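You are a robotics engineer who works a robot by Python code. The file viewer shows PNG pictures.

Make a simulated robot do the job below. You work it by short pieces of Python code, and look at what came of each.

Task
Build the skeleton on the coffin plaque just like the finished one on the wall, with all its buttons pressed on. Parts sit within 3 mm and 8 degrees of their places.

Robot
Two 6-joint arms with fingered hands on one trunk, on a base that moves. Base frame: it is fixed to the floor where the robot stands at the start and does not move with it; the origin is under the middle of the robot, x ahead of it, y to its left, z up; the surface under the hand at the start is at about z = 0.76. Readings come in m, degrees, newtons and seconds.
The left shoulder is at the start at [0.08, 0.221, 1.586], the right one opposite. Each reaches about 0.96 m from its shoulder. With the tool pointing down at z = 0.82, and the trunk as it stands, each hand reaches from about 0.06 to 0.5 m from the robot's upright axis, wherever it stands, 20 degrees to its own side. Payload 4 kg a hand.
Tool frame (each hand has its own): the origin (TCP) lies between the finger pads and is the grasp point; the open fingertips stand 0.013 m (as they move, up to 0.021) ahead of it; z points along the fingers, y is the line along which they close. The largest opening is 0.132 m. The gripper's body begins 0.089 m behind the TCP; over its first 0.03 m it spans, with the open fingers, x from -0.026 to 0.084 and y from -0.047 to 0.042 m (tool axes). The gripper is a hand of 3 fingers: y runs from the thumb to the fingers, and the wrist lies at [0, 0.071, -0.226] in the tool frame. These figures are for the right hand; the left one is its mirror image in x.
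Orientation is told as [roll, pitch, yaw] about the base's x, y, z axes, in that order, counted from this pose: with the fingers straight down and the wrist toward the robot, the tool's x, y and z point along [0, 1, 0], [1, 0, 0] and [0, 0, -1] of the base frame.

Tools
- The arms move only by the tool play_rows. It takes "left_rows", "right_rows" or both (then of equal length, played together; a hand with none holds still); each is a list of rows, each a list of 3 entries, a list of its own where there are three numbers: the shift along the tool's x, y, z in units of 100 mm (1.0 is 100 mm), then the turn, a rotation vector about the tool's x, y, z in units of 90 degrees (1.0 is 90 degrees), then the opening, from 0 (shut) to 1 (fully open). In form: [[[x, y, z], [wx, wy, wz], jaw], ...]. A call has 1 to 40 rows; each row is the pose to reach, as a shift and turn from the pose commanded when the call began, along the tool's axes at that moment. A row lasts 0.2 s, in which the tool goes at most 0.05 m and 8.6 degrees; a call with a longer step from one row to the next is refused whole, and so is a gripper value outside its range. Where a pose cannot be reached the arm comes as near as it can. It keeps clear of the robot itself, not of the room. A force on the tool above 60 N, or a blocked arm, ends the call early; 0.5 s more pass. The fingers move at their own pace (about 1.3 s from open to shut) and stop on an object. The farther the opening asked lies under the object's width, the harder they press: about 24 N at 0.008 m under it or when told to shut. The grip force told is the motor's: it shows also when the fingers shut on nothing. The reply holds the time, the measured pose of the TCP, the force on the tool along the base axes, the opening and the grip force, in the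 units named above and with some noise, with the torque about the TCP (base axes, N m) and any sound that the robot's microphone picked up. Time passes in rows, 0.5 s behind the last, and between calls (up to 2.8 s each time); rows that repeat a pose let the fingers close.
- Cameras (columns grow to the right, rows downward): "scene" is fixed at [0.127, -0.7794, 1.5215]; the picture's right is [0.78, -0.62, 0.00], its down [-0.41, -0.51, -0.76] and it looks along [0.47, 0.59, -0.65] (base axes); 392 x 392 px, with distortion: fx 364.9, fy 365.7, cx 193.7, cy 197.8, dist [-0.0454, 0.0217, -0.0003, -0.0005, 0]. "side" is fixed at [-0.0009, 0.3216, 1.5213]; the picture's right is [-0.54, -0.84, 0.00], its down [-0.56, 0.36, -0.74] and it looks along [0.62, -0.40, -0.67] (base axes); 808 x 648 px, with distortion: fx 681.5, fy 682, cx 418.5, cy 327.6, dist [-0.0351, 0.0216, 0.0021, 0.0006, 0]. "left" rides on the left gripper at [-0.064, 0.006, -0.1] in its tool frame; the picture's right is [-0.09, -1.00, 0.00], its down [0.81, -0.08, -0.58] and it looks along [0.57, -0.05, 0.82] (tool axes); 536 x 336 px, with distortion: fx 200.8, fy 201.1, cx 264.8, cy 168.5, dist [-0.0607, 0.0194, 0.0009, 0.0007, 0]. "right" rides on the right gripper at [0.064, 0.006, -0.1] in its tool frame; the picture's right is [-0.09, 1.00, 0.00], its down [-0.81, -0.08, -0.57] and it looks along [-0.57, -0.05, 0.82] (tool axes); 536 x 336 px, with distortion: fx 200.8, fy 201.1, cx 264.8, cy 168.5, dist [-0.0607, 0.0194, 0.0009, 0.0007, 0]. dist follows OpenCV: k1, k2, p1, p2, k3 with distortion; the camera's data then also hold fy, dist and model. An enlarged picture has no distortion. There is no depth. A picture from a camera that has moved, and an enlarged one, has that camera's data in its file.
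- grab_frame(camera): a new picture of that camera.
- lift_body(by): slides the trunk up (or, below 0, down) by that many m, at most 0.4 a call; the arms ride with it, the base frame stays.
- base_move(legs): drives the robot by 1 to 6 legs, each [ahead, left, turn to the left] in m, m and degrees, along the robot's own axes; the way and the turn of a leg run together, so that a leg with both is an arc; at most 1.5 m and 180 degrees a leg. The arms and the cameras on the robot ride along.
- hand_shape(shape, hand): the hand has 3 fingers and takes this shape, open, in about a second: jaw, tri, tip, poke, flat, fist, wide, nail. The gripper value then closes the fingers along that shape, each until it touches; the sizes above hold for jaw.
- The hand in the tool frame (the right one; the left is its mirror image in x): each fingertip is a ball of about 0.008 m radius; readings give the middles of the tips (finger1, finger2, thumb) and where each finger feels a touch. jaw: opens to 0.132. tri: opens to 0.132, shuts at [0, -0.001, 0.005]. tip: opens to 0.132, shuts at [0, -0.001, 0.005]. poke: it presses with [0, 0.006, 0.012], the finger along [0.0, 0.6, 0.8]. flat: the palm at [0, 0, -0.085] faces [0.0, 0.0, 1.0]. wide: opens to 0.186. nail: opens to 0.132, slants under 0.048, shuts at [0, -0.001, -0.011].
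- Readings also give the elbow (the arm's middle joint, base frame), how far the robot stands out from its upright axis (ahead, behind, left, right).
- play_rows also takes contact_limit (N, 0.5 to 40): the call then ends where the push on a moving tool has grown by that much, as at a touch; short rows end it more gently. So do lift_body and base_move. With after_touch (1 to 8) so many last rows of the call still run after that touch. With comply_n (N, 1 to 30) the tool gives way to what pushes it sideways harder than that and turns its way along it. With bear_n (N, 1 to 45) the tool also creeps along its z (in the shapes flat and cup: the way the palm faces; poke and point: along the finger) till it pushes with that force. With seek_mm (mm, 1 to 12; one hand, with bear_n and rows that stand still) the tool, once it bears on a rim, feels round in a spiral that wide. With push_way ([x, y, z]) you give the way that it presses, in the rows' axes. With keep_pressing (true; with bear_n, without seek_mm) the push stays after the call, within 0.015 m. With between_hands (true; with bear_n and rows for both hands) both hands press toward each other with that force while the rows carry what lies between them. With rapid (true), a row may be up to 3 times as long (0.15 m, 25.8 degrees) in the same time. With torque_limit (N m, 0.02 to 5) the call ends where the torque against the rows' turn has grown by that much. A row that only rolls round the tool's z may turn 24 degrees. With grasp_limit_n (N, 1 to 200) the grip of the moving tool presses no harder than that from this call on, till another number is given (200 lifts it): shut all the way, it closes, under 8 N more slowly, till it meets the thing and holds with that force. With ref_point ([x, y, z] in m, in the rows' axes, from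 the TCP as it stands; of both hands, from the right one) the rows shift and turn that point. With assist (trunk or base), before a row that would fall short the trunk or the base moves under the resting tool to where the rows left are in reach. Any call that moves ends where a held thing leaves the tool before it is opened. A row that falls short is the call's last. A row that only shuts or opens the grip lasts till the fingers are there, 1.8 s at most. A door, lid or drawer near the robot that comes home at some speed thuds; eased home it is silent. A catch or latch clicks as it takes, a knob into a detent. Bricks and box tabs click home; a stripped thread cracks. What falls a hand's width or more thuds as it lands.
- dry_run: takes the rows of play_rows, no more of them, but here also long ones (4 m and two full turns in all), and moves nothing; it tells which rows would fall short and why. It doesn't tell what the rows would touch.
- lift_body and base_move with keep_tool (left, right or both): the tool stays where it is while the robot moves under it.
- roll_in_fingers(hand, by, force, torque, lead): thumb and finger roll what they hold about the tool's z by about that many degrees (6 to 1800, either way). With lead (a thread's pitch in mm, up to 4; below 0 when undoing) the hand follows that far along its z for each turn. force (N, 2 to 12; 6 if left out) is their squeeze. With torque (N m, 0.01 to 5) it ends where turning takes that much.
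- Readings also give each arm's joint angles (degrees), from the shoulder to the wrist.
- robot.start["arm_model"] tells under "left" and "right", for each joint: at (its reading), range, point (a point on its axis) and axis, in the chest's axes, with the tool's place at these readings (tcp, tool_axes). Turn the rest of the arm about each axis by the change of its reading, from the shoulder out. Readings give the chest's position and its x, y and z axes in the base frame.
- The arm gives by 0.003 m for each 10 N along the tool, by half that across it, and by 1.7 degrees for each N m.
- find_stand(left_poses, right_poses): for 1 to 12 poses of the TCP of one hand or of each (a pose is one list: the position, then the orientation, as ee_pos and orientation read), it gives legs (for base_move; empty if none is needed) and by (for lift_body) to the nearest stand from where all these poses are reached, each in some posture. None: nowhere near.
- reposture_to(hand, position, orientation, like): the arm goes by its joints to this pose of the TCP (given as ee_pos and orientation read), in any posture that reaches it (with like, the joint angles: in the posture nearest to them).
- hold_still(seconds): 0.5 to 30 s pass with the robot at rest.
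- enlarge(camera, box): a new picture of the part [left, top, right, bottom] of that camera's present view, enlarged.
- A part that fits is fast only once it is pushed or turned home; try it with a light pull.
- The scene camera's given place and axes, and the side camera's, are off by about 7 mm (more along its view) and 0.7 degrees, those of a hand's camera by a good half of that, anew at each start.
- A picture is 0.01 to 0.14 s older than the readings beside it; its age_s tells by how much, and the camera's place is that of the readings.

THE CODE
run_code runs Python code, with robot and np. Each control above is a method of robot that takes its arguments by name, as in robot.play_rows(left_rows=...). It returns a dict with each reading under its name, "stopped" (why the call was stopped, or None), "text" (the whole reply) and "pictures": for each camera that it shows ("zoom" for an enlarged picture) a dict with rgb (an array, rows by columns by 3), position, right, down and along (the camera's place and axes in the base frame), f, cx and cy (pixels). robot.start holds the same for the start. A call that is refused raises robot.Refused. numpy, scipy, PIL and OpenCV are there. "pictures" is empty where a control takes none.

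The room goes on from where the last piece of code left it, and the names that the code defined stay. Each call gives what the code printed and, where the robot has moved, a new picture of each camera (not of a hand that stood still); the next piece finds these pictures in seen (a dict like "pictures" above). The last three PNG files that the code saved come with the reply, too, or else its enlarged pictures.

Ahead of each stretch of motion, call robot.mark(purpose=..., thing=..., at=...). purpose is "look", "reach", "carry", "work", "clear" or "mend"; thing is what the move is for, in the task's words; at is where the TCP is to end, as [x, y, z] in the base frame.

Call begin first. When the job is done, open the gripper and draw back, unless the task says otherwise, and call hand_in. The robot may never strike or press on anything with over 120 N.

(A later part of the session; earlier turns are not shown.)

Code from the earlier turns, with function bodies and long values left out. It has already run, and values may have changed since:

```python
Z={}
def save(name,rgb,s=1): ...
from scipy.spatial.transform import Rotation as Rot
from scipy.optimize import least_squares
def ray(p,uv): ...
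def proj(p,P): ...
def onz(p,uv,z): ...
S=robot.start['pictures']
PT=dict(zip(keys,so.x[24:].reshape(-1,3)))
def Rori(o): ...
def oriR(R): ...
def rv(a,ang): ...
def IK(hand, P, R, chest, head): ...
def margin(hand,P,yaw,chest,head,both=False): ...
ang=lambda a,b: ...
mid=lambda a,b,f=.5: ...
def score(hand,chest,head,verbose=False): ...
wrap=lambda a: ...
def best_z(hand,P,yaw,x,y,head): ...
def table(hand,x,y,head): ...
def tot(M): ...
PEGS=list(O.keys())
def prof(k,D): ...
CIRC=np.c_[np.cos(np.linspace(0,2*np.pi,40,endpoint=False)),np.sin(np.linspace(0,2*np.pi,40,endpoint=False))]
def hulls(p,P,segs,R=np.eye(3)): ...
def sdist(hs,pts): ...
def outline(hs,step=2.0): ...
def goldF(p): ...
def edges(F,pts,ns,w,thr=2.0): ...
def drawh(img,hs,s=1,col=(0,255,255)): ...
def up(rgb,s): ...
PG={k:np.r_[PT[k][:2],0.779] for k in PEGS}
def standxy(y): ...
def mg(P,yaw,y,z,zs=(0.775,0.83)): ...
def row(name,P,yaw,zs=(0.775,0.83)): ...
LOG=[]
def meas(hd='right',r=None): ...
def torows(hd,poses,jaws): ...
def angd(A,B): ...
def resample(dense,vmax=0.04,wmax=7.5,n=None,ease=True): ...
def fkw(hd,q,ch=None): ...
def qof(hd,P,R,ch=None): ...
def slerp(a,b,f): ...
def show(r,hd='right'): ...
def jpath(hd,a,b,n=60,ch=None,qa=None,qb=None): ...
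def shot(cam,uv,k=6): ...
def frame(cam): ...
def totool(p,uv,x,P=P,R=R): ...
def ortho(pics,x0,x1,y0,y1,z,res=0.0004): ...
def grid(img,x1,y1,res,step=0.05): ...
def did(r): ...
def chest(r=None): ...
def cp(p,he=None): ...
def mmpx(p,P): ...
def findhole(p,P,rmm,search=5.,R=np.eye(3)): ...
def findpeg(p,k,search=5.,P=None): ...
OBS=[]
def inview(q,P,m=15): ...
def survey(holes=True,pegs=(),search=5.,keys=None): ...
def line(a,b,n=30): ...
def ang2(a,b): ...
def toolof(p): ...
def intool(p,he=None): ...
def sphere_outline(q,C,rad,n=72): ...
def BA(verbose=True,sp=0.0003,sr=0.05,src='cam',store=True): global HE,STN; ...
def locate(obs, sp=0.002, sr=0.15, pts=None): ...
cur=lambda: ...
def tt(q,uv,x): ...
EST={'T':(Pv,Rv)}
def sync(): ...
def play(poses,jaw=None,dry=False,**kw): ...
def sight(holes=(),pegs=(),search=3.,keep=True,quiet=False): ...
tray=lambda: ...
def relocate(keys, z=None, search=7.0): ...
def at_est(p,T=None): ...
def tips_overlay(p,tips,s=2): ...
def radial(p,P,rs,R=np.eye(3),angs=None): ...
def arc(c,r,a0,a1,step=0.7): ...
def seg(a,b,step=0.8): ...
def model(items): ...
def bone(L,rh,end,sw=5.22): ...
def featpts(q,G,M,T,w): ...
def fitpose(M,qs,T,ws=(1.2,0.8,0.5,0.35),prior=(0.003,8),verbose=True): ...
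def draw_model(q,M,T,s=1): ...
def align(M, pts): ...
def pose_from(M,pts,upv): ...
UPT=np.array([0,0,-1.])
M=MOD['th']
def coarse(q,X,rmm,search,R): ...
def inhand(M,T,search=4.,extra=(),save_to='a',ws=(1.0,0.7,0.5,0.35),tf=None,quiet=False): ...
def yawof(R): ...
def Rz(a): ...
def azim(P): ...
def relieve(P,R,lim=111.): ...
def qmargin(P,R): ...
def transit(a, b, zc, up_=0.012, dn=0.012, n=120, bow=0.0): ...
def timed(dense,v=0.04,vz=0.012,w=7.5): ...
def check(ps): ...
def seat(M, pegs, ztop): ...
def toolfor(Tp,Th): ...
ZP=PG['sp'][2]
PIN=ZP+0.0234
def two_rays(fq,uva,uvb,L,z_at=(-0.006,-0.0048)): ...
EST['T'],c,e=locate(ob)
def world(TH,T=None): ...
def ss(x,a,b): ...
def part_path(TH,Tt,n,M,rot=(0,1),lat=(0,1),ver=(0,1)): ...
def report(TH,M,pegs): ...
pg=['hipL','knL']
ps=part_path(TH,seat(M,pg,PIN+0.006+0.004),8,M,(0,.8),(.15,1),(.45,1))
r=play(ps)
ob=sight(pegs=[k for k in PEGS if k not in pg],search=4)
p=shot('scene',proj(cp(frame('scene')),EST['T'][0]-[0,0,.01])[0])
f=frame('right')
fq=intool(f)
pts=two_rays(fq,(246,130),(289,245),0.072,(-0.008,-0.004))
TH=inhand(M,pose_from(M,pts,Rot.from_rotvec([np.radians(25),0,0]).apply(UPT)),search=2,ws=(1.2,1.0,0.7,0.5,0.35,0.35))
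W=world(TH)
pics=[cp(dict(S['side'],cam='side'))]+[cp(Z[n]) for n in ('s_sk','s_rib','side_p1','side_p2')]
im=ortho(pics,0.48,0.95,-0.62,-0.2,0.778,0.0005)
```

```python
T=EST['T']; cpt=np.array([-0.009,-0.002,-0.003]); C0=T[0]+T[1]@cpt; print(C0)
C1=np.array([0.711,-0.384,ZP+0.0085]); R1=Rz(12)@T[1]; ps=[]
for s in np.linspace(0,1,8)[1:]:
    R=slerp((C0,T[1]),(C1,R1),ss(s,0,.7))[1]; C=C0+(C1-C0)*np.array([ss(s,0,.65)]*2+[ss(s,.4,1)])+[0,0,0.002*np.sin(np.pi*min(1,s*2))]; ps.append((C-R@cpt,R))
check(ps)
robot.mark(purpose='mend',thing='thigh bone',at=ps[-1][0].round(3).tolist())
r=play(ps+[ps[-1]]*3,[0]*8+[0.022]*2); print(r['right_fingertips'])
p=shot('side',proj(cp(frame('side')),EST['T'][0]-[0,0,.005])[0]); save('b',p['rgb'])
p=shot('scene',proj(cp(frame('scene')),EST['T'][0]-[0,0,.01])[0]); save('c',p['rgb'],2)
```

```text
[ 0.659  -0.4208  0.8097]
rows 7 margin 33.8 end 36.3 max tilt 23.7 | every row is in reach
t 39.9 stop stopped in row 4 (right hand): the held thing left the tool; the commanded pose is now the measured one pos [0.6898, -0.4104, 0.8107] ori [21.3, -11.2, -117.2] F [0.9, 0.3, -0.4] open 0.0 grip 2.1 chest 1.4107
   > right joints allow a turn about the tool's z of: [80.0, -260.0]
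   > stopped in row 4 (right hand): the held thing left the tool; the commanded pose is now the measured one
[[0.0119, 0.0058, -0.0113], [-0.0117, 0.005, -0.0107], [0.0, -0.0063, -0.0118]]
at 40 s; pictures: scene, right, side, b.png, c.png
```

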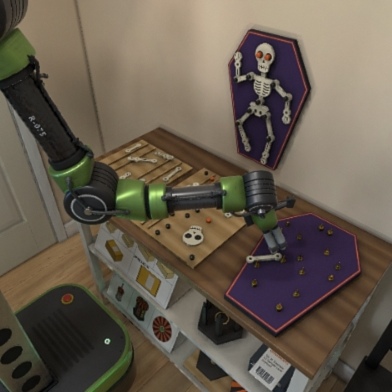

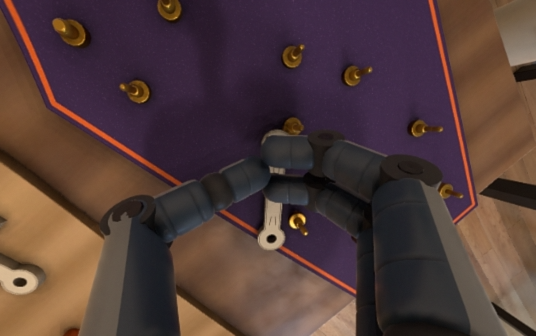

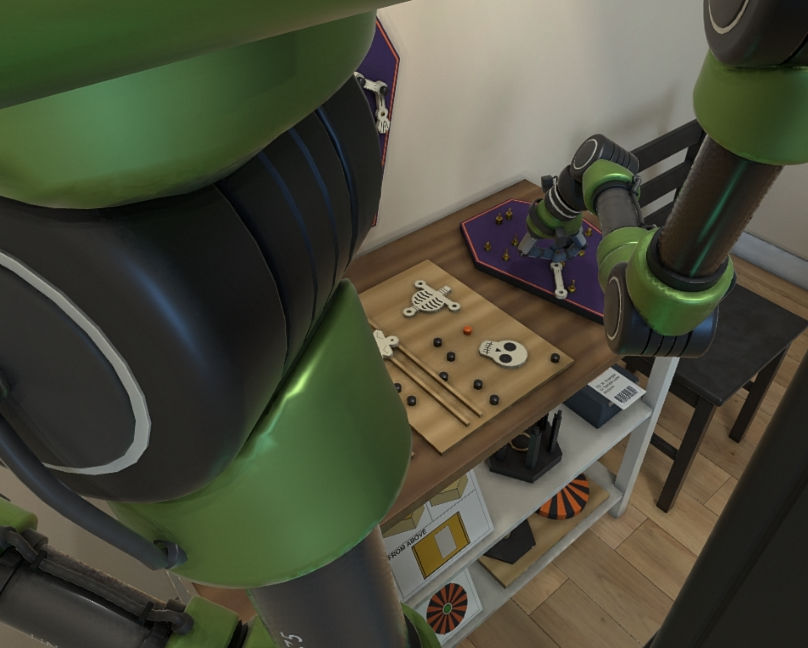

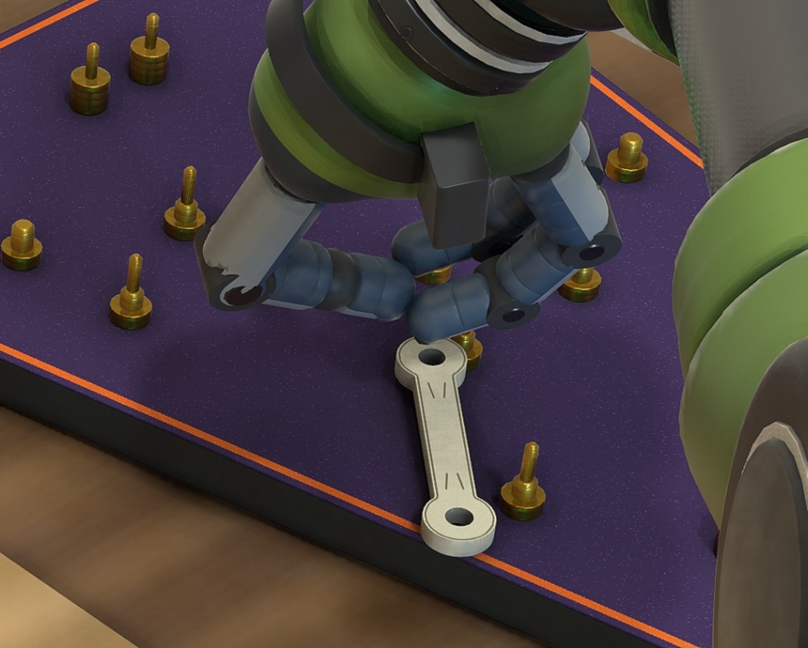

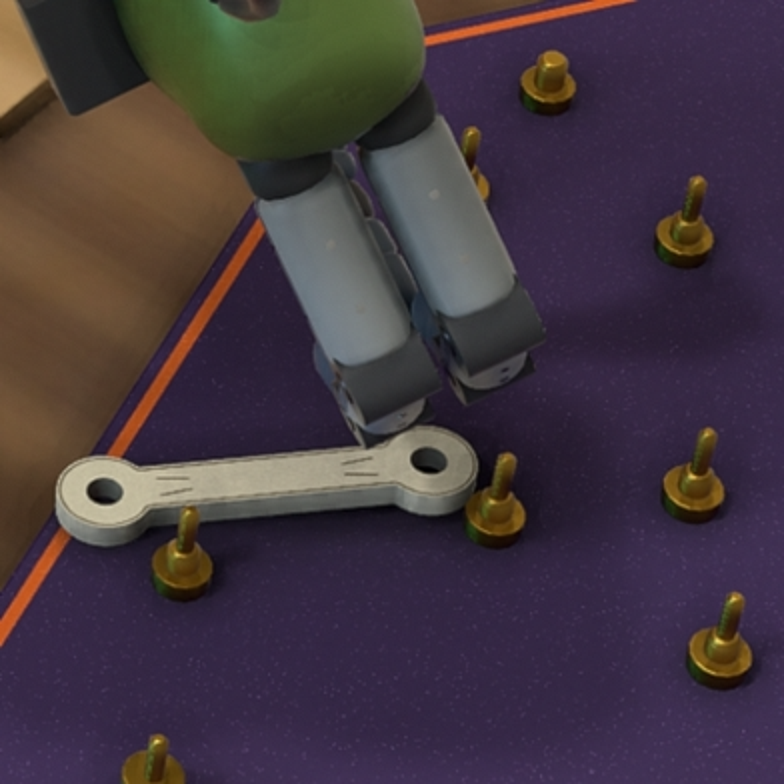

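```python
ob=sight(pegs=['wrL','elL','shL','sp','hipR','knR','anR'],search=4)
BA(sp=0.0012,sr=0.08); ZP=PG['sp'][2]; PIN=ZP+0.0234; ZTR=PT['th1_a'][2]-0.006
EST['T']=locate(cur())[0]
ps_=shot('side',proj(cp(frame('side')),[0.66,-0.40,0.785])[0]); pc_=shot('scene',proj(cp(frame('scene')),[0.66,-0.40,0.785])[0])
qs_,qc_=cp(ps_),cp(pc_)
ph=at_est(shot('right',(272,236)))
a_=onz(cp(at_est(frame('right'))),(272,237),ZP+.006); print(a_)
b_=a_+0.072*np.array([np.cos(np.radians(-30)),np.sin(np.radians(-30)),0])
uv,sc=coarse(qs_,b_,4.05,8,np.eye(3)); b_=onz(qs_,uv,ZP+.006); print(b_,np.linalg.norm(a_-b_))
W=fitpose(M,[qs_,qc_,cp(ph)],pose_from(M,[b_,a_],np.array([0,0,1.]))); print(W[0],ZP+.006,np.degrees(W[1][:2,2]),ang2([0,0],W[1][:,0]))
for k in ('hipL','knL','anL'): print(k,W[1].T@(PG[k]-W[0])*1000)
save('a',draw_model(qs_,M,W))
```

```text
seen ['wrL', 'elL', 'sp', 'hipR', 'knR', 'anR'] pose [ 0.69   -0.4086  0.8107] [  21.48  -11.36 -117.27] vs est [1.24 0.24 1.32] err px 0.84
cam cost 55.0 n 180 rms px [0.08, 0.07, 0.03, 0.1]
HE [-1.1846  0.6003  6.9143] [ 0.0848  0.094  -0.0233] sd [0.7829 0.6377 0.4753] [0.0442 0.0495 0.0728]
6 [0.01 0.8  0.52] [-0.017 -0.007  0.03 ]
7 [0.09 0.74 0.56] [-0.009 -0.     0.029]
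8 [0.4  0.55 0.14] [-0.002  0.022 -0.004]
9 [-0.96 -0.42 -0.38] [0.058 0.006 0.03 ]
10 [-0.38 -0.8   0.24] [-0.027  0.014 -0.001]
13 [-0.86  0.32 -0.45] [0.002 0.048 0.008]
14 [-1.14 -0.18  0.68] [ 0.008  0.015 -0.025]
18 [-0.05 -0.47 -0.79] [-0.006 -0.025  0.011]
19 [-0.1   0.64 -0.23] [-0.048 -0.033 -0.102]
20 [ 1.21  0.25 -0.9 ] [-0.094  0.047  0.109]
z flat 0.7749432186280216 plaque 0.7779526551823427 th2 72.05
worst [('right', 19, 'knR', 0.5), ('side', 0, 'knL', 0.4), ('right', 1, 'knL', 0.4), ('right', 1, 'wrL', 0.4), ('right', 20, 'knR', 0.3)]
[ 0.629 -0.382  0.784]
[ 0.6914 -0.4263  0.784 ] 0.07654134348936459
fit n 321 inl 0.97 med 0.2 sd mm [0.05 0.05 0.05] deg [0.2  0.15 0.03]
[ 0.6891 -0.4237  0.7864] 0.7839526551823427 [-0.145   2.5635] 144.82824971020463
hipL [-10.0132  10.1805  -9.1308]
knL [61.2633 20.1032 -7.4992]
anL [79.6659 79.3629 -9.0264]
at 40 s; pictures: a.png
```

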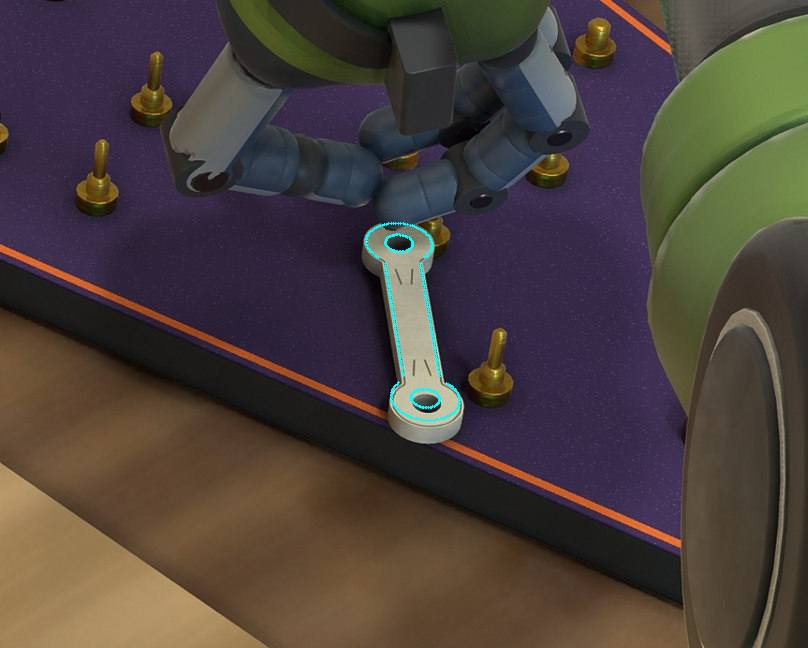

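```python
Gc=W[0]+W[1]@[0.034,0,0]; tg=(np.r_[Gc[:2],0.811],Rori([0,0,ang2([0,0],W[1][:,0])+90]))
ps=resample(line(EST['T'],tg),n=6); ps=[(P+[0,0,0.004*np.sin(np.pi*(i+1)/6)],R) for i,(P,R) in enumerate(ps)]; check(ps)
robot.mark(purpose='mend',thing='thigh bone',at=[round(Gc[0],3),round(Gc[1],3),0.777])
r=play(ps,0.021)
ob=sight(pegs=[k for k in PEGS if k not in pg],search=4)
wtf=lambda p:cp(at_est(p))
def lying(M,W,search=5.,save_to='a',fixed=True):
    W=inhand(M,W,search=search,tf=wtf,save_to=save_to); return W
W=lying(M,(W[0]*[1,1,0]+[0,0,ZP+.006],Rz(ang2([0,0],W[1][:,0]))))
for k in ('hipL','knL'): print(k,W[1].T@(PG[k]-W[0])*1000)
p=shot('side',proj(cp(frame('side')),[0.66,-0.40,0.785])[0]); save('b',draw_model(cp(p),M,W))
```

```text
code45:42: RuntimeWarning: invalid value encountered in arccos
  print('rows',len(ps),'margin',round(min(qmargin(*p) for p in ps),1),'end',round(qmargin(*ps[-1]),1),'max tilt',round(max(np.degrees(np.arccos(-p[1][2,2])) for p in ps),1),'|',play(ps[:40],dry=True))
rows 6 margin 21.3 end 21.3 max tilt 21.2 | every row is in reach
t 42.3 stop None pos [0.6626, -0.4043, 0.811] ori [0.0, 0.2, -125.1] F [0.4, 0.1, -0.8] open 0.0211 grip 0.1 chest 1.4107
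   > right joints allow a turn about the tool's z of: [80.0, -40.0]
seen ['elL', 'knR', 'anR'] pose [ 0.6612 -0.4043  0.8116] [  -0.16    0.26 -125.3 ] vs est [-0.04 -0.14  0.6 ] err px 0.27
fit n 298 inl 0.96 med 0.18 sd mm [0.02 0.02 0.07] deg [0.15 0.1  0.01]
centre [ 657.76 -401.38  786.61] up (deg) [-1.11  3.42] axis 145.31
hipL [-12.1092  10.7101 -11.503 ]
knL [59.187  20.0927 -8.2965]
at 42 s; pictures: scene, right, side, a.png, b.png
```

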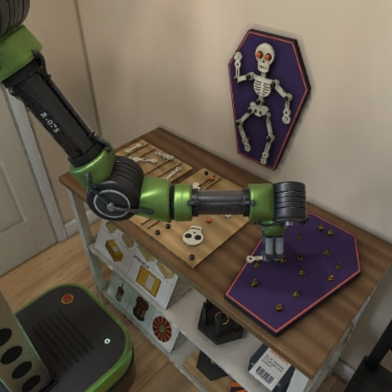

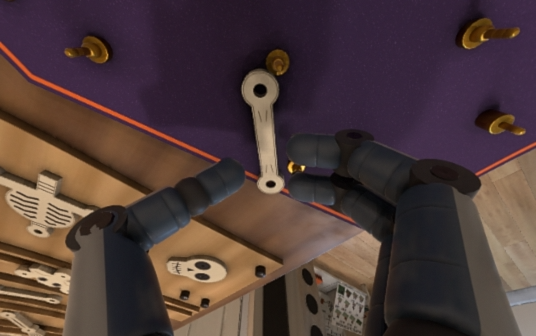

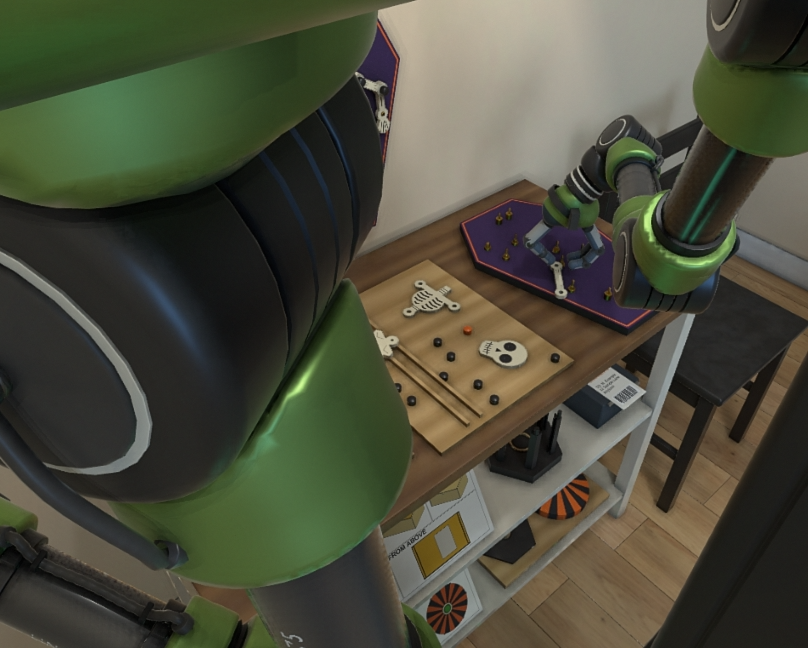

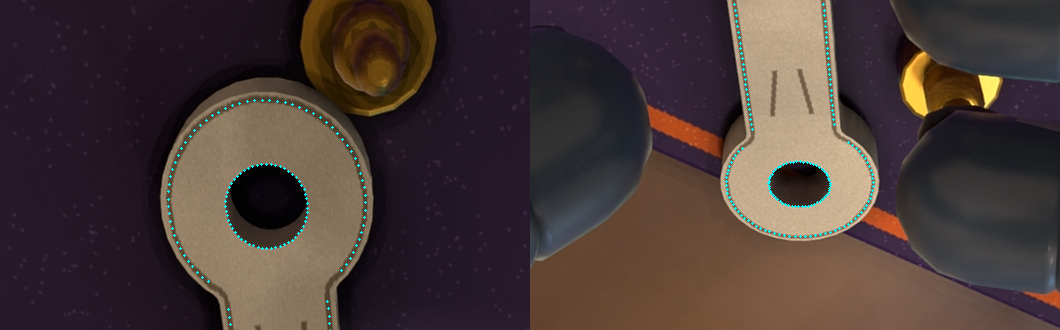

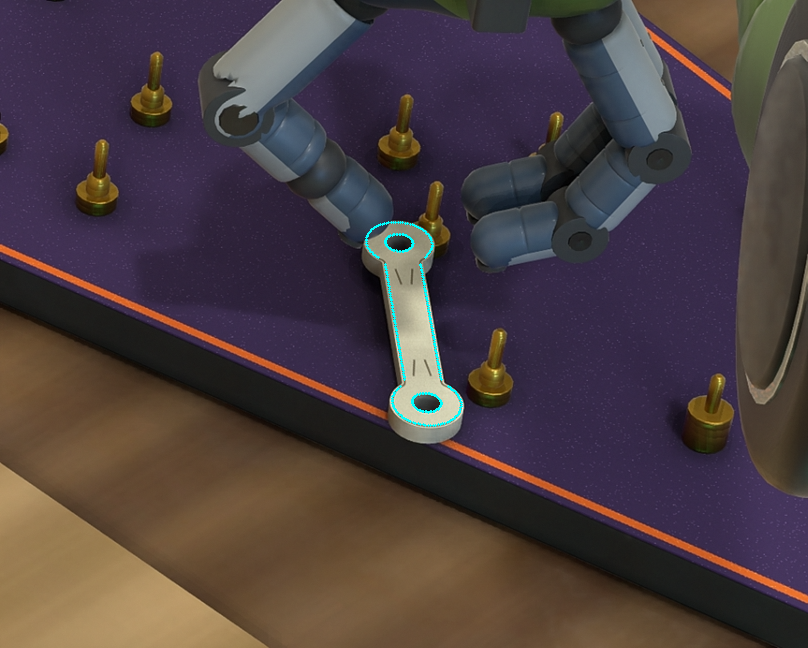

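```python
Gc=W[0]+W[1]@[0.0315,0,0]; Rg=Rori([0,0,ang2([0,0],W[1][:,0])+90]); T=EST['T']
zs=[0.029,0.024,0.019,0.014,0.009,0.005,0.0025]+list(np.arange(0.001,-0.0045,-0.0008))
ps=[(np.r_[Gc[:2]+(T[0]-Gc)[:2]*max(0,1-(i+1)/2),ZP+z],Rg) for i,z in enumerate(zs)]
r=play(ps,contact_limit=2.5); print(r['right_fingertips'])
sight(pegs=[k for k in PEGS if k not in pg],keep=False); print('TCP over plaque',EST['T'][0][2]-ZP, EST['T'][0][:2]-Gc[:2])
p=shot('side',proj(cp(frame('side')),[0.66,-0.40,0.785])[0]); save('b',p['rgb'][150:480,220:650],2.4)
T=EST['T']
r=play([T,T,T],[0,0,0],grasp_limit_n=10,bear_n=4); print(r['right_fingertips'])
sight(pegs=[k for k in PEGS if k not in pg],keep=False); print('TCP over plaque',EST['T'][0][2]-ZP)
def inv(T): return -T[1].T@T[0],T[1].T
def mul(A,B): return A[0]+A[1]@B[0],A[1]@B[1]
TH=inhand(M,mul(inv(EST['T']),W),search=4)
p=shot('side',proj(cp(frame('side')),[0.66,-0.40,0.785])[0]); save('c',p['rgb'][150:480,220:650],2.4)
```

```text
t 45.7 stop stopped in row 14 (right hand): the force on the tool changed by as much as was asked; the commanded pose now lies on the row's line, as far along as the tool got pos [0.6621, -0.4039, 0.7761] ori [0.4, -0.2, -124.8] F [-0.3, -0.9, 0.9] open 0.0206 grip 0.0 chest 1.4107
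   > right_touch: [-, -, [-0.0041, -0.0178, -0.0003]]
   > right joints allow a turn about the tool's z of: [80.0, -260.0]
   > stopped in row 14 (right hand): the force on the tool changed by as much as was asked; the commanded pose now lies on the row's line, as far along as the tool got
[[0.0116, 0.0185, -0.0106], [-0.0118, 0.0191, -0.0114], [-0.0001, -0.0191, -0.0117]]
seen ['elL'] pose [ 0.6611 -0.4042  0.7762] [   0.42   -0.22 -124.74] vs est [ 0.33 -0.29 -0.49] err px 0.0
TCP over plaque -0.0017462602187560128 [-0.0004 -0.0002]
t 48.0 stop None pos [0.6615, -0.4057, 0.7744] ori [0.5, -0.5, -124.8] F [-0.2, -0.5, 5.1] open 0.009 grip 10.6 chest 1.4108
   > left_mean force: [-0.02, 0.31, -0.31]
   > right_mean force: [-0.28, -0.15, 4.12]
   > right_touch: [[0.0122, 0.0056, -0.011], [-0.0118, 0.0062, -0.0101], [0.0003, -0.0064, -0.0096]]
   > right joints allow a turn about the tool's z of: [80.0, -260.0]
[[0.0119, 0.0121, -0.0105], [-0.0123, 0.012, -0.0109], [-0.0001, -0.0118, -0.0128]]
nothing seen
TCP over plaque -0.0034462602187560476
fit n 280 inl 0.92 med 0.21 sd mm [0.02 0.   0.04] deg [0.11 0.03 0.01]
centre [ -4.2   -0.29 -11.45] up (deg) [-2.41 -2.64] axis 179.85
at 48 s; pictures: scene, right, side, b.png, a.png, c.png
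```

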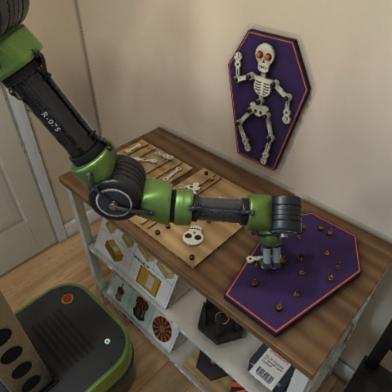

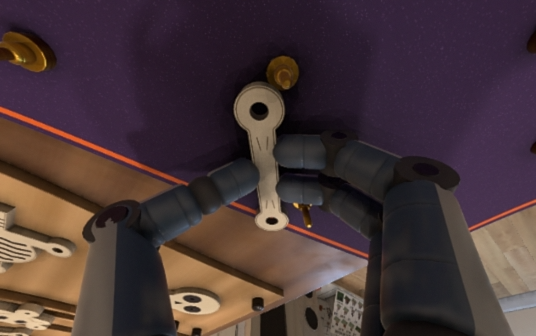

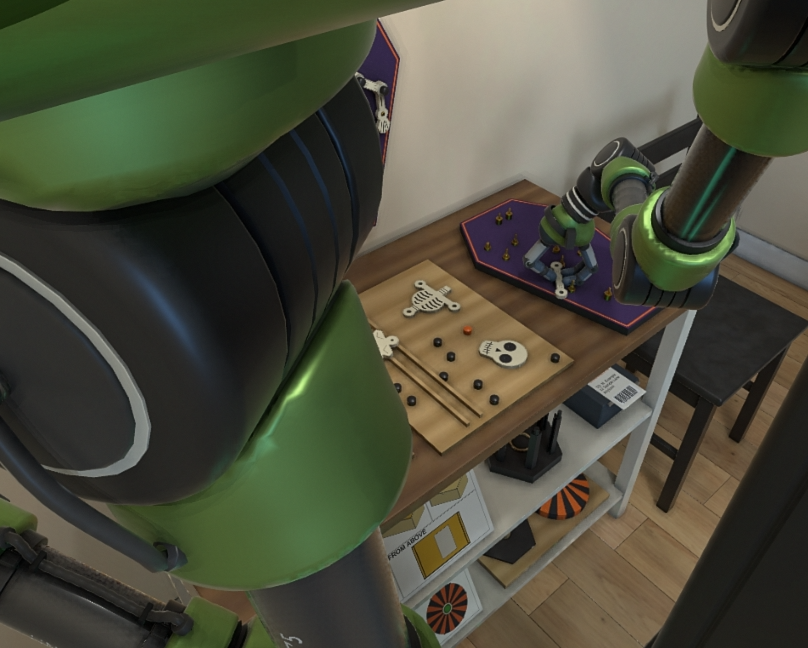

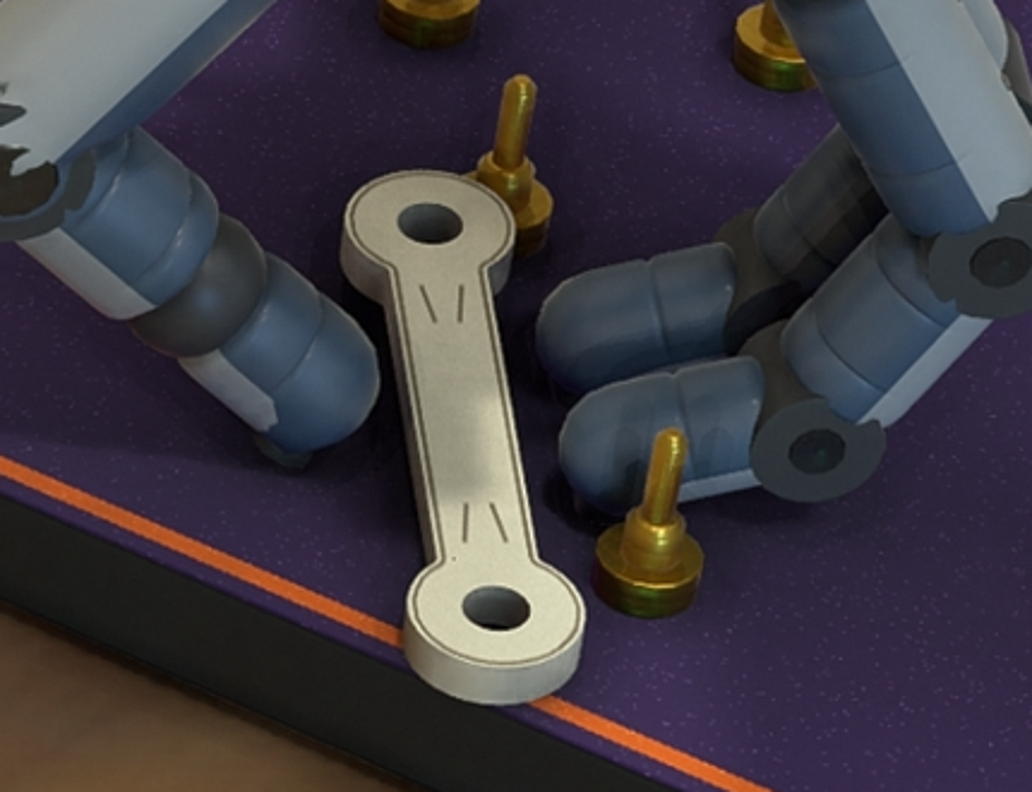

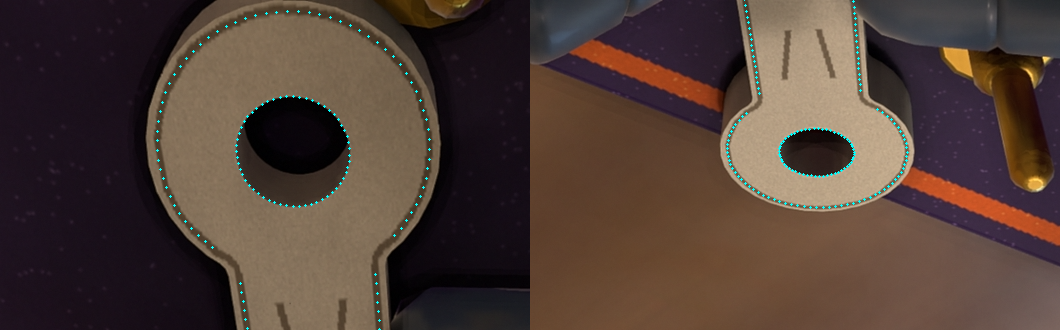

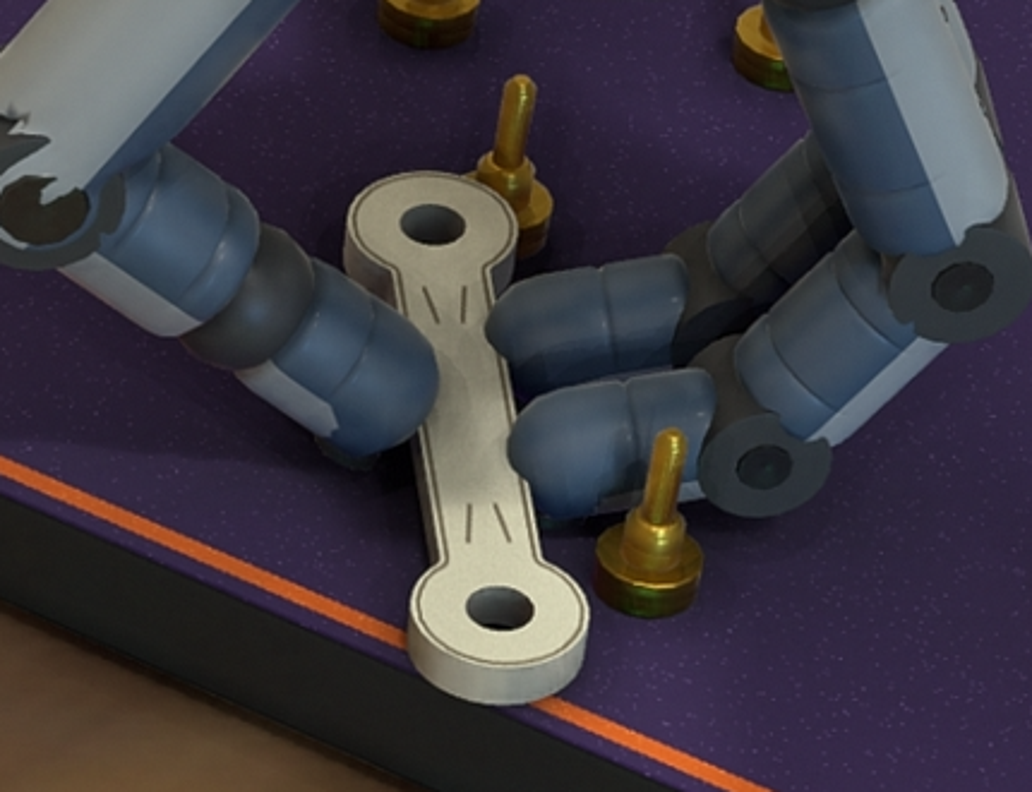

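```python
def check(ps):
    print('rows',len(ps),'margin',round(min(qmargin(*p) for p in ps),1),'end',round(qmargin(*ps[-1]),1),'max tilt',round(max(np.degrees(np.arccos(min(1,-p[1][2,2]))) for p in ps),1),'|',play(ps[:40],dry=True))
tg=toolfor(seat(M,pg,PIN+0.006+0.004),TH); T=EST['T']; print(tg[0],oriR(tg[1]))
up1=[(T[0]+[0,0,d],T[1]) for d in (0.003,0.009,0.017,0.025,0.031)]
top=(np.r_[tg[0][:2],T[0][2]+0.032],tg[1])
ps=up1+[slerp(up1[-1],top,f) for f in (0.3,0.7,0.95)]+[slerp(top,tg,.6),tg]; check(ps)
robot.mark(purpose='carry',thing='thigh bone',at=[0.662,-0.42,0.778])
r=play(ps); print(r['right_fingertips'])
ob=sight(pegs=[k for k in PEGS if k not in pg],search=4)
TH=inhand(M,TH,search=4); report(TH,M,pg)
p=shot('side',proj(cp(frame('side')),EST['T'][0])[0]); save('b',draw_model(cp(p),M,world(TH)))
```

```text
[ 0.6628 -0.4232  0.7997] [  -2.4121    2.6408 -117.4446]
rows 10 margin 16.7 end 17.4 max tilt 3.6 | every row is in reach
t 50.6 stop None pos [0.6638, -0.4204, 0.7983] ori [-2.7, 2.8, -117.2] F [-0.6, 0.6, 1.1] open 0.0023 grip 10.0 chest 1.4108
   > right_touch: [[0.0093, 0.003, -0.005], [-0.0109, 0.003, -0.0044], [0.0017, -0.0035, -0.0063]]
   > right joints allow a turn about the tool's z of: [90.0, -50.0]
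[[0.0125, 0.0084, -0.0104], [-0.0124, 0.0089, -0.0105], [0.0002, -0.0068, -0.0151]]
seen ['elL', 'knR', 'anR'] pose [ 0.6628 -0.4207  0.7992] [  -3.07    3.06 -117.4 ] vs est [-0.02  2.52 -0.57] err px 0.61
fit n 85 inl 0.4 med 1.19 sd mm [0.07 0.02 0.15] deg [0.37 0.15 0.04]
centre [-2.35 -2.66 -8.41] up (deg) [ -1.23 -11.48] axis 179.72
underside holes vs pegs [[2.22, 3.31, 22.78], [2.07, 2.99, 25.13]] tilt [5.48 6.7 ]
at 51 s; pictures: scene, right, side, a.png, b.png
```

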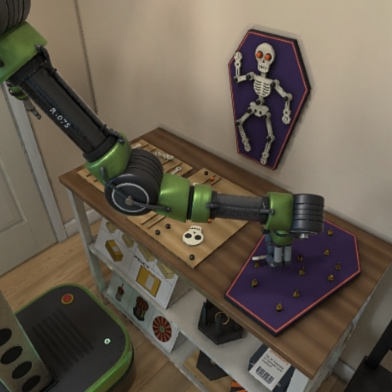

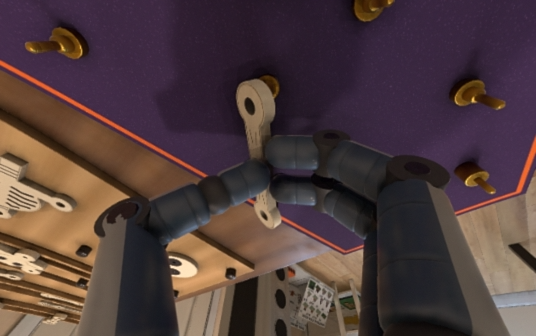

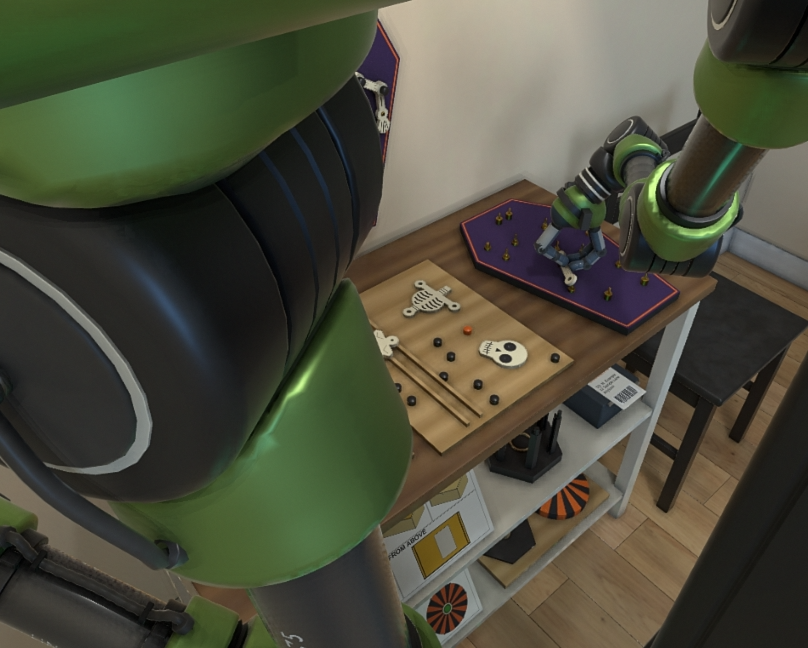

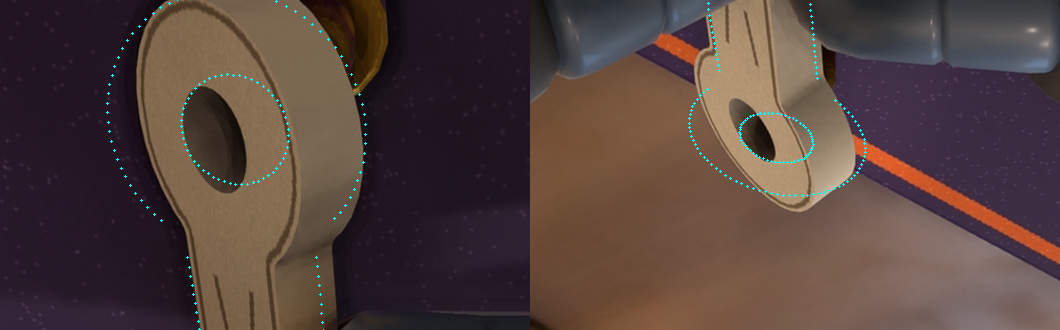

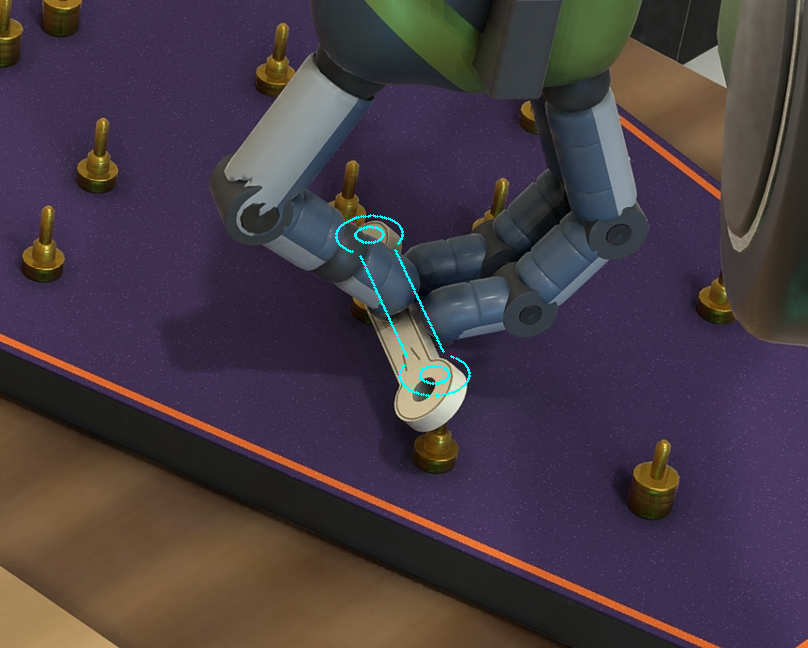

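```python
fq=intool(frame('right'))
pts=two_rays(fq,(250,105),(263,213),0.072,(0,-0.007)); print(pts)
for rl in (-45,-55,-62):
    TH=inhand(M,pose_from(M,pts,Rot.from_rotvec([np.radians(rl),0,0]).apply(UPT)),search=1.5,ws=(1.5,1.2,1.0,0.7,0.5,0.35,0.35))
    print('roll',np.degrees(np.arctan2(TH[1][1,2],-TH[1][2,2])))
report(TH,M,pg)
for c_ in ([0.0093,0.003,-0.005],[-0.0109,0.003,-0.0044],[0.0017,-0.0035,-0.0063]): print('contact in part',TH[1].T@(np.array(c_)-TH[0])*1000)
for c_ in r['right_fingertips']: print('ball in part',TH[1].T@(np.array(c_)-TH[0])*1000)
p=shot('side',proj(cp(frame('side')),EST['T'][0])[0]); save('b',p['rgb'][180:500,230:600],2.8)
p=shot('scene',proj(cp(frame('scene')),EST['T'][0])[0]); save('c',p['rgb'][100:300,70:330],3.5)
```

```text
[array([ 0.0336, -0.0042, -0.0092]), array([-0.0382, -0.0056, -0.0045])]
fit n 276 inl 0.98 med 0.17 sd mm [0.03 0.01 0.06] deg [0.05 0.05 0.01]
centre [-4.03 -5.09 -5.14] up (deg) [ -0.05 -44.17] axis -179.58
roll -50.43594707048675
fit n 276 inl 0.98 med 0.16 sd mm [0.03 0.01 0.06] deg [0.05 0.05 0.01]
centre [-4.03 -5.09 -5.14] up (deg) [ -0.05 -44.17] axis -179.58
roll -50.43704307698308
fit n 276 inl 0.99 med 0.18 sd mm [0.03 0.01 0.06] deg [0.05 0.05 0.01]
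centre [-4.03 -5.09 -5.14] up (deg) [ -0.05 -44.17] axis -179.58
roll -50.437582466361874
underside holes vs pegs [[-0.07, 2.98, 21.21], [0.19, 3.38, 24.37]] tilt [21.1  36.56]
contact in part [22.6119  4.8791 -6.3424]
contact in part [42.8164  4.6677 -6.7075]
contact in part [30.2454  1.836  -0.4969]
ball in part [19.3182 12.4411 -7.0688]
ball in part [44.2116 13.1462 -7.3695]
ball in part [31.6802  6.5366  7.6533]
at 51 s; pictures: a.png, b.png, c.png
```

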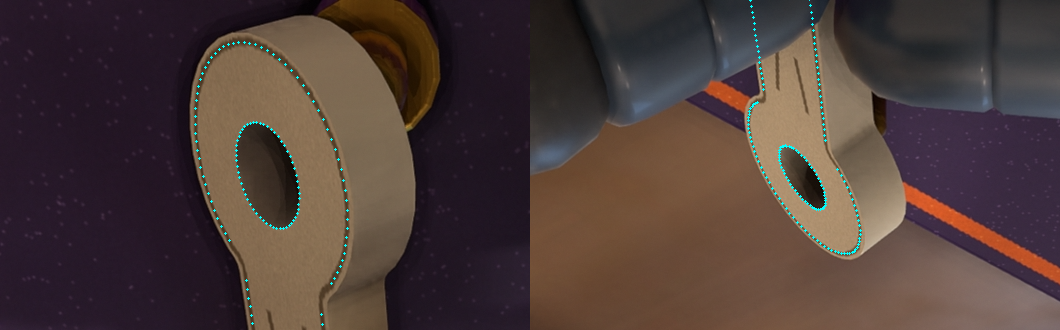

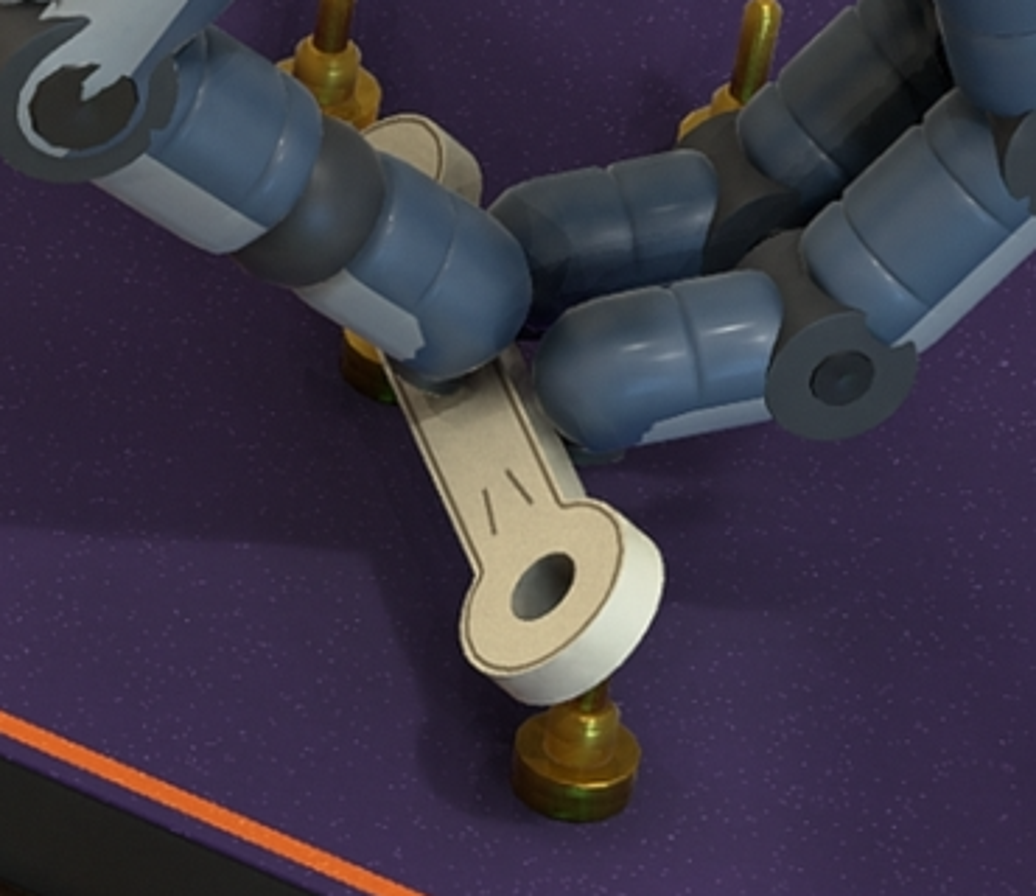

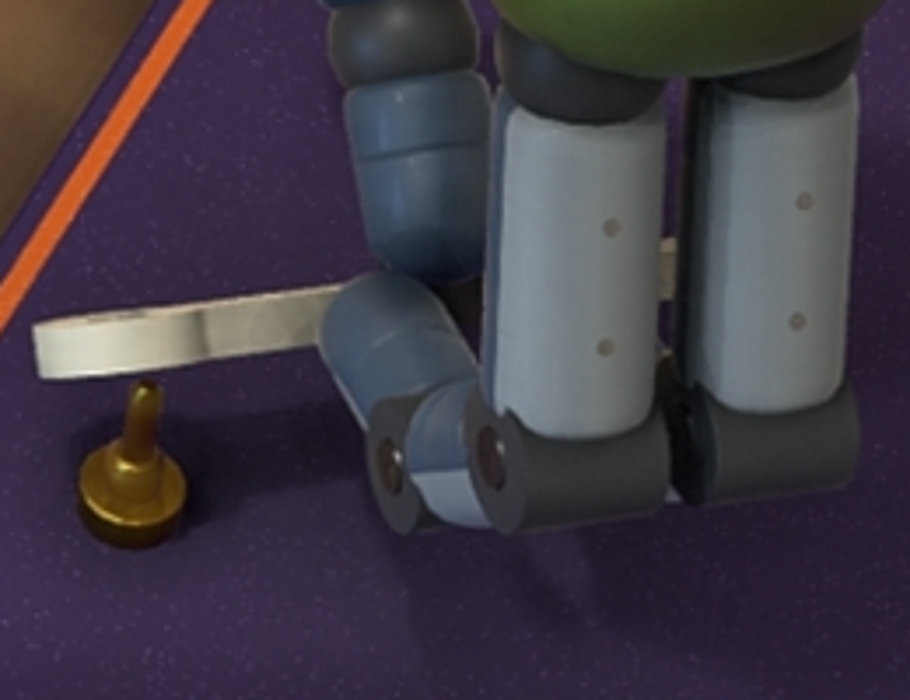

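```python
q=cp(Z['s_sk']); c_=onz(q,(767,312),ZTR); o,d=ray(q,(765,337)); t=((c_-o)[:2]@d[:2])/(d[:2]@d[:2]); print('table by tray corner',(o+d*t)[2],c_)
q=cp(Z['side_p1']); c_=onz(q,(36,448),ZP); o,d=ray(q,(33,494)); t=((c_-o)[:2]@d[:2])/(d[:2]@d[:2]); print('table by plaque corner',(o+d*t)[2],c_)
ZTB=0.761
T=EST['T']; Rt=Rori([0,0,-118])@rv([1,0,0],np.radians(21))
print('part tilt then',np.degrees(np.arccos((Rt@TH[1])[2,2])),'finger side z',Rt[2,1])
def lowest(Rt):
    ring=np.vstack([np.c_[CIRC*0.0105+[x,0],np.full(40,-0.006)] for x in (0,0.072)]); return ((TH[0]+ring@TH[1].T)@Rt.T)[:,2].min()
print('lowest of part under TCP',lowest(Rt),lowest(T[1]))
tg=(np.array([0.578,-0.328,ZTB+0.005-lowest(Rt)]),Rt); ps=[]
for s in np.linspace(0,1,12)[1:]:
    xy=T[0][:2]+(tg[0]-T[0])[:2]*ss(s,0.1,0.8); z=T[0][2]+0.012*ss(s,0,0.22)+(tg[0][2]-T[0][2]-0.012)*ss(s,0.55,1)
    ps.append((np.r_[xy,z],slerp(T,tg,ss(s,0.45,0.95))[1]))
check(ps); print(np.array([p[0] for p in ps]))
```

```text
table by tray corner 0.7602961257596536 [ 0.5025 -0.2982  0.769 ]
table by plaque corner 0.7610111252593199 [ 0.7843 -0.3149  0.778 ]
part tilt then 29.43761875387424 finger side z -0.35836794954530027
lowest of part under TCP -0.004004922475743587 -0.007741105527789659
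rows 11 margin 10.1 end 10.9 max tilt 21.0 | every row is in reach
[[ 0.6628 -0.4207  0.8036]
 [ 0.6596 -0.4172  0.8102]
 [ 0.6499 -0.4065  0.8112]
 [ 0.6358 -0.3911  0.8112]
 [ 0.6196 -0.3734  0.8112]
 [ 0.6035 -0.3559  0.8112]
 [ 0.5897 -0.3408  0.8072]
 [ 0.5806 -0.3308  0.797 ]
 [ 0.578  -0.328   0.7847]
 [ 0.578  -0.328   0.7744]
 [ 0.578  -0.328   0.77  ]]
at 51 s; pictures: scene, side
```

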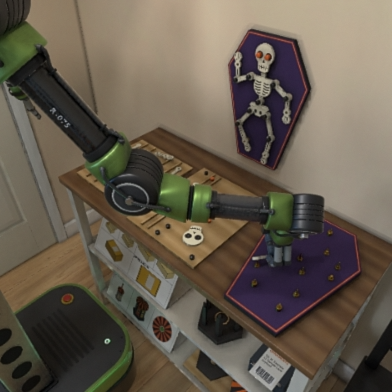

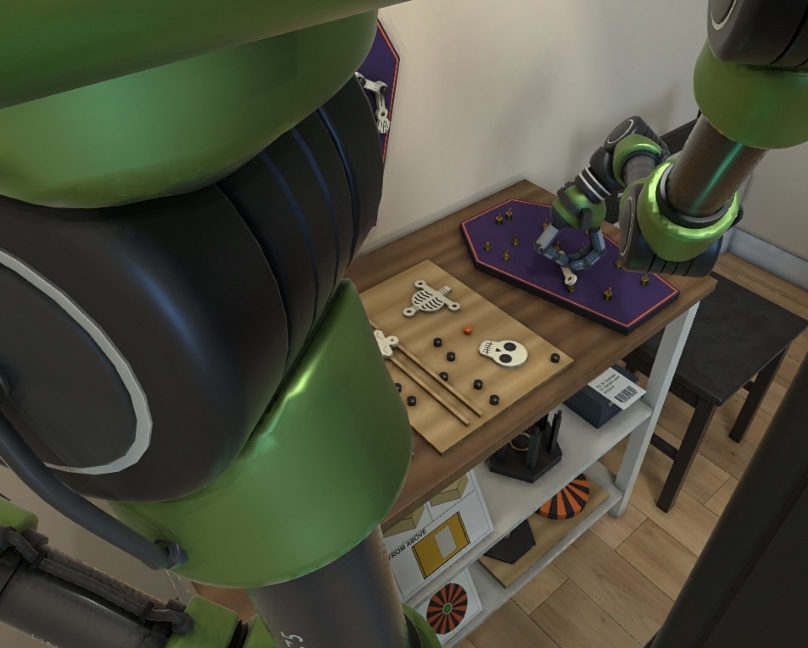

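```python
robot.mark(purpose='mend',thing='thigh bone',at=[0.578,-0.328,0.766])
r=play(ps,grasp_limit_n=6); print(r['right_fingertips'])
ob=sight(pegs=PEGS,search=4,keep=False)
TH2=inhand(M,TH,search=2.5,ws=(1.5,1.2,1.0,0.7,0.5,0.35,0.35)); print('roll',np.degrees(np.arctan2(TH2[1][1,2],-TH2[1][2,2])))
p=shot('side',proj(cp(frame('side')),EST['T'][0])[0]); save('b',draw_model(cp(p),M,world(TH2)))
```

```text
t 53.7 stop stopped in row 11 (right hand): the held thing left the tool; the commanded pose is now the measured one pos [0.5792, -0.3284, 0.7684] ori [0.3, 20.8, -118.1] F [-0.2, 0.1, -0.9] open 0.0 grip 5.4 chest 1.4107
   > right joints allow a turn about the tool's z of: [90.0, -20.0]
   > stopped in row 11 (right hand): the held thing left the tool; the commanded pose is now the measured one
[[0.0123, 0.0048, -0.0127], [-0.0124, 0.0049, -0.012], [-0.0001, -0.0046, -0.0141]]
nothing seen
weak hole 14.780796768743896
fit n 17 inl 0.71 med 0.52 sd mm [1.05 0.19 1.64] deg [0.65 2.43 0.33]
centre [-0.97 -4.54 -5.16] up (deg) [  2.69 -42.08] axis 178.58
roll -47.3245108367211
at 54 s; pictures: scene, right, side, a.png, b.png
```

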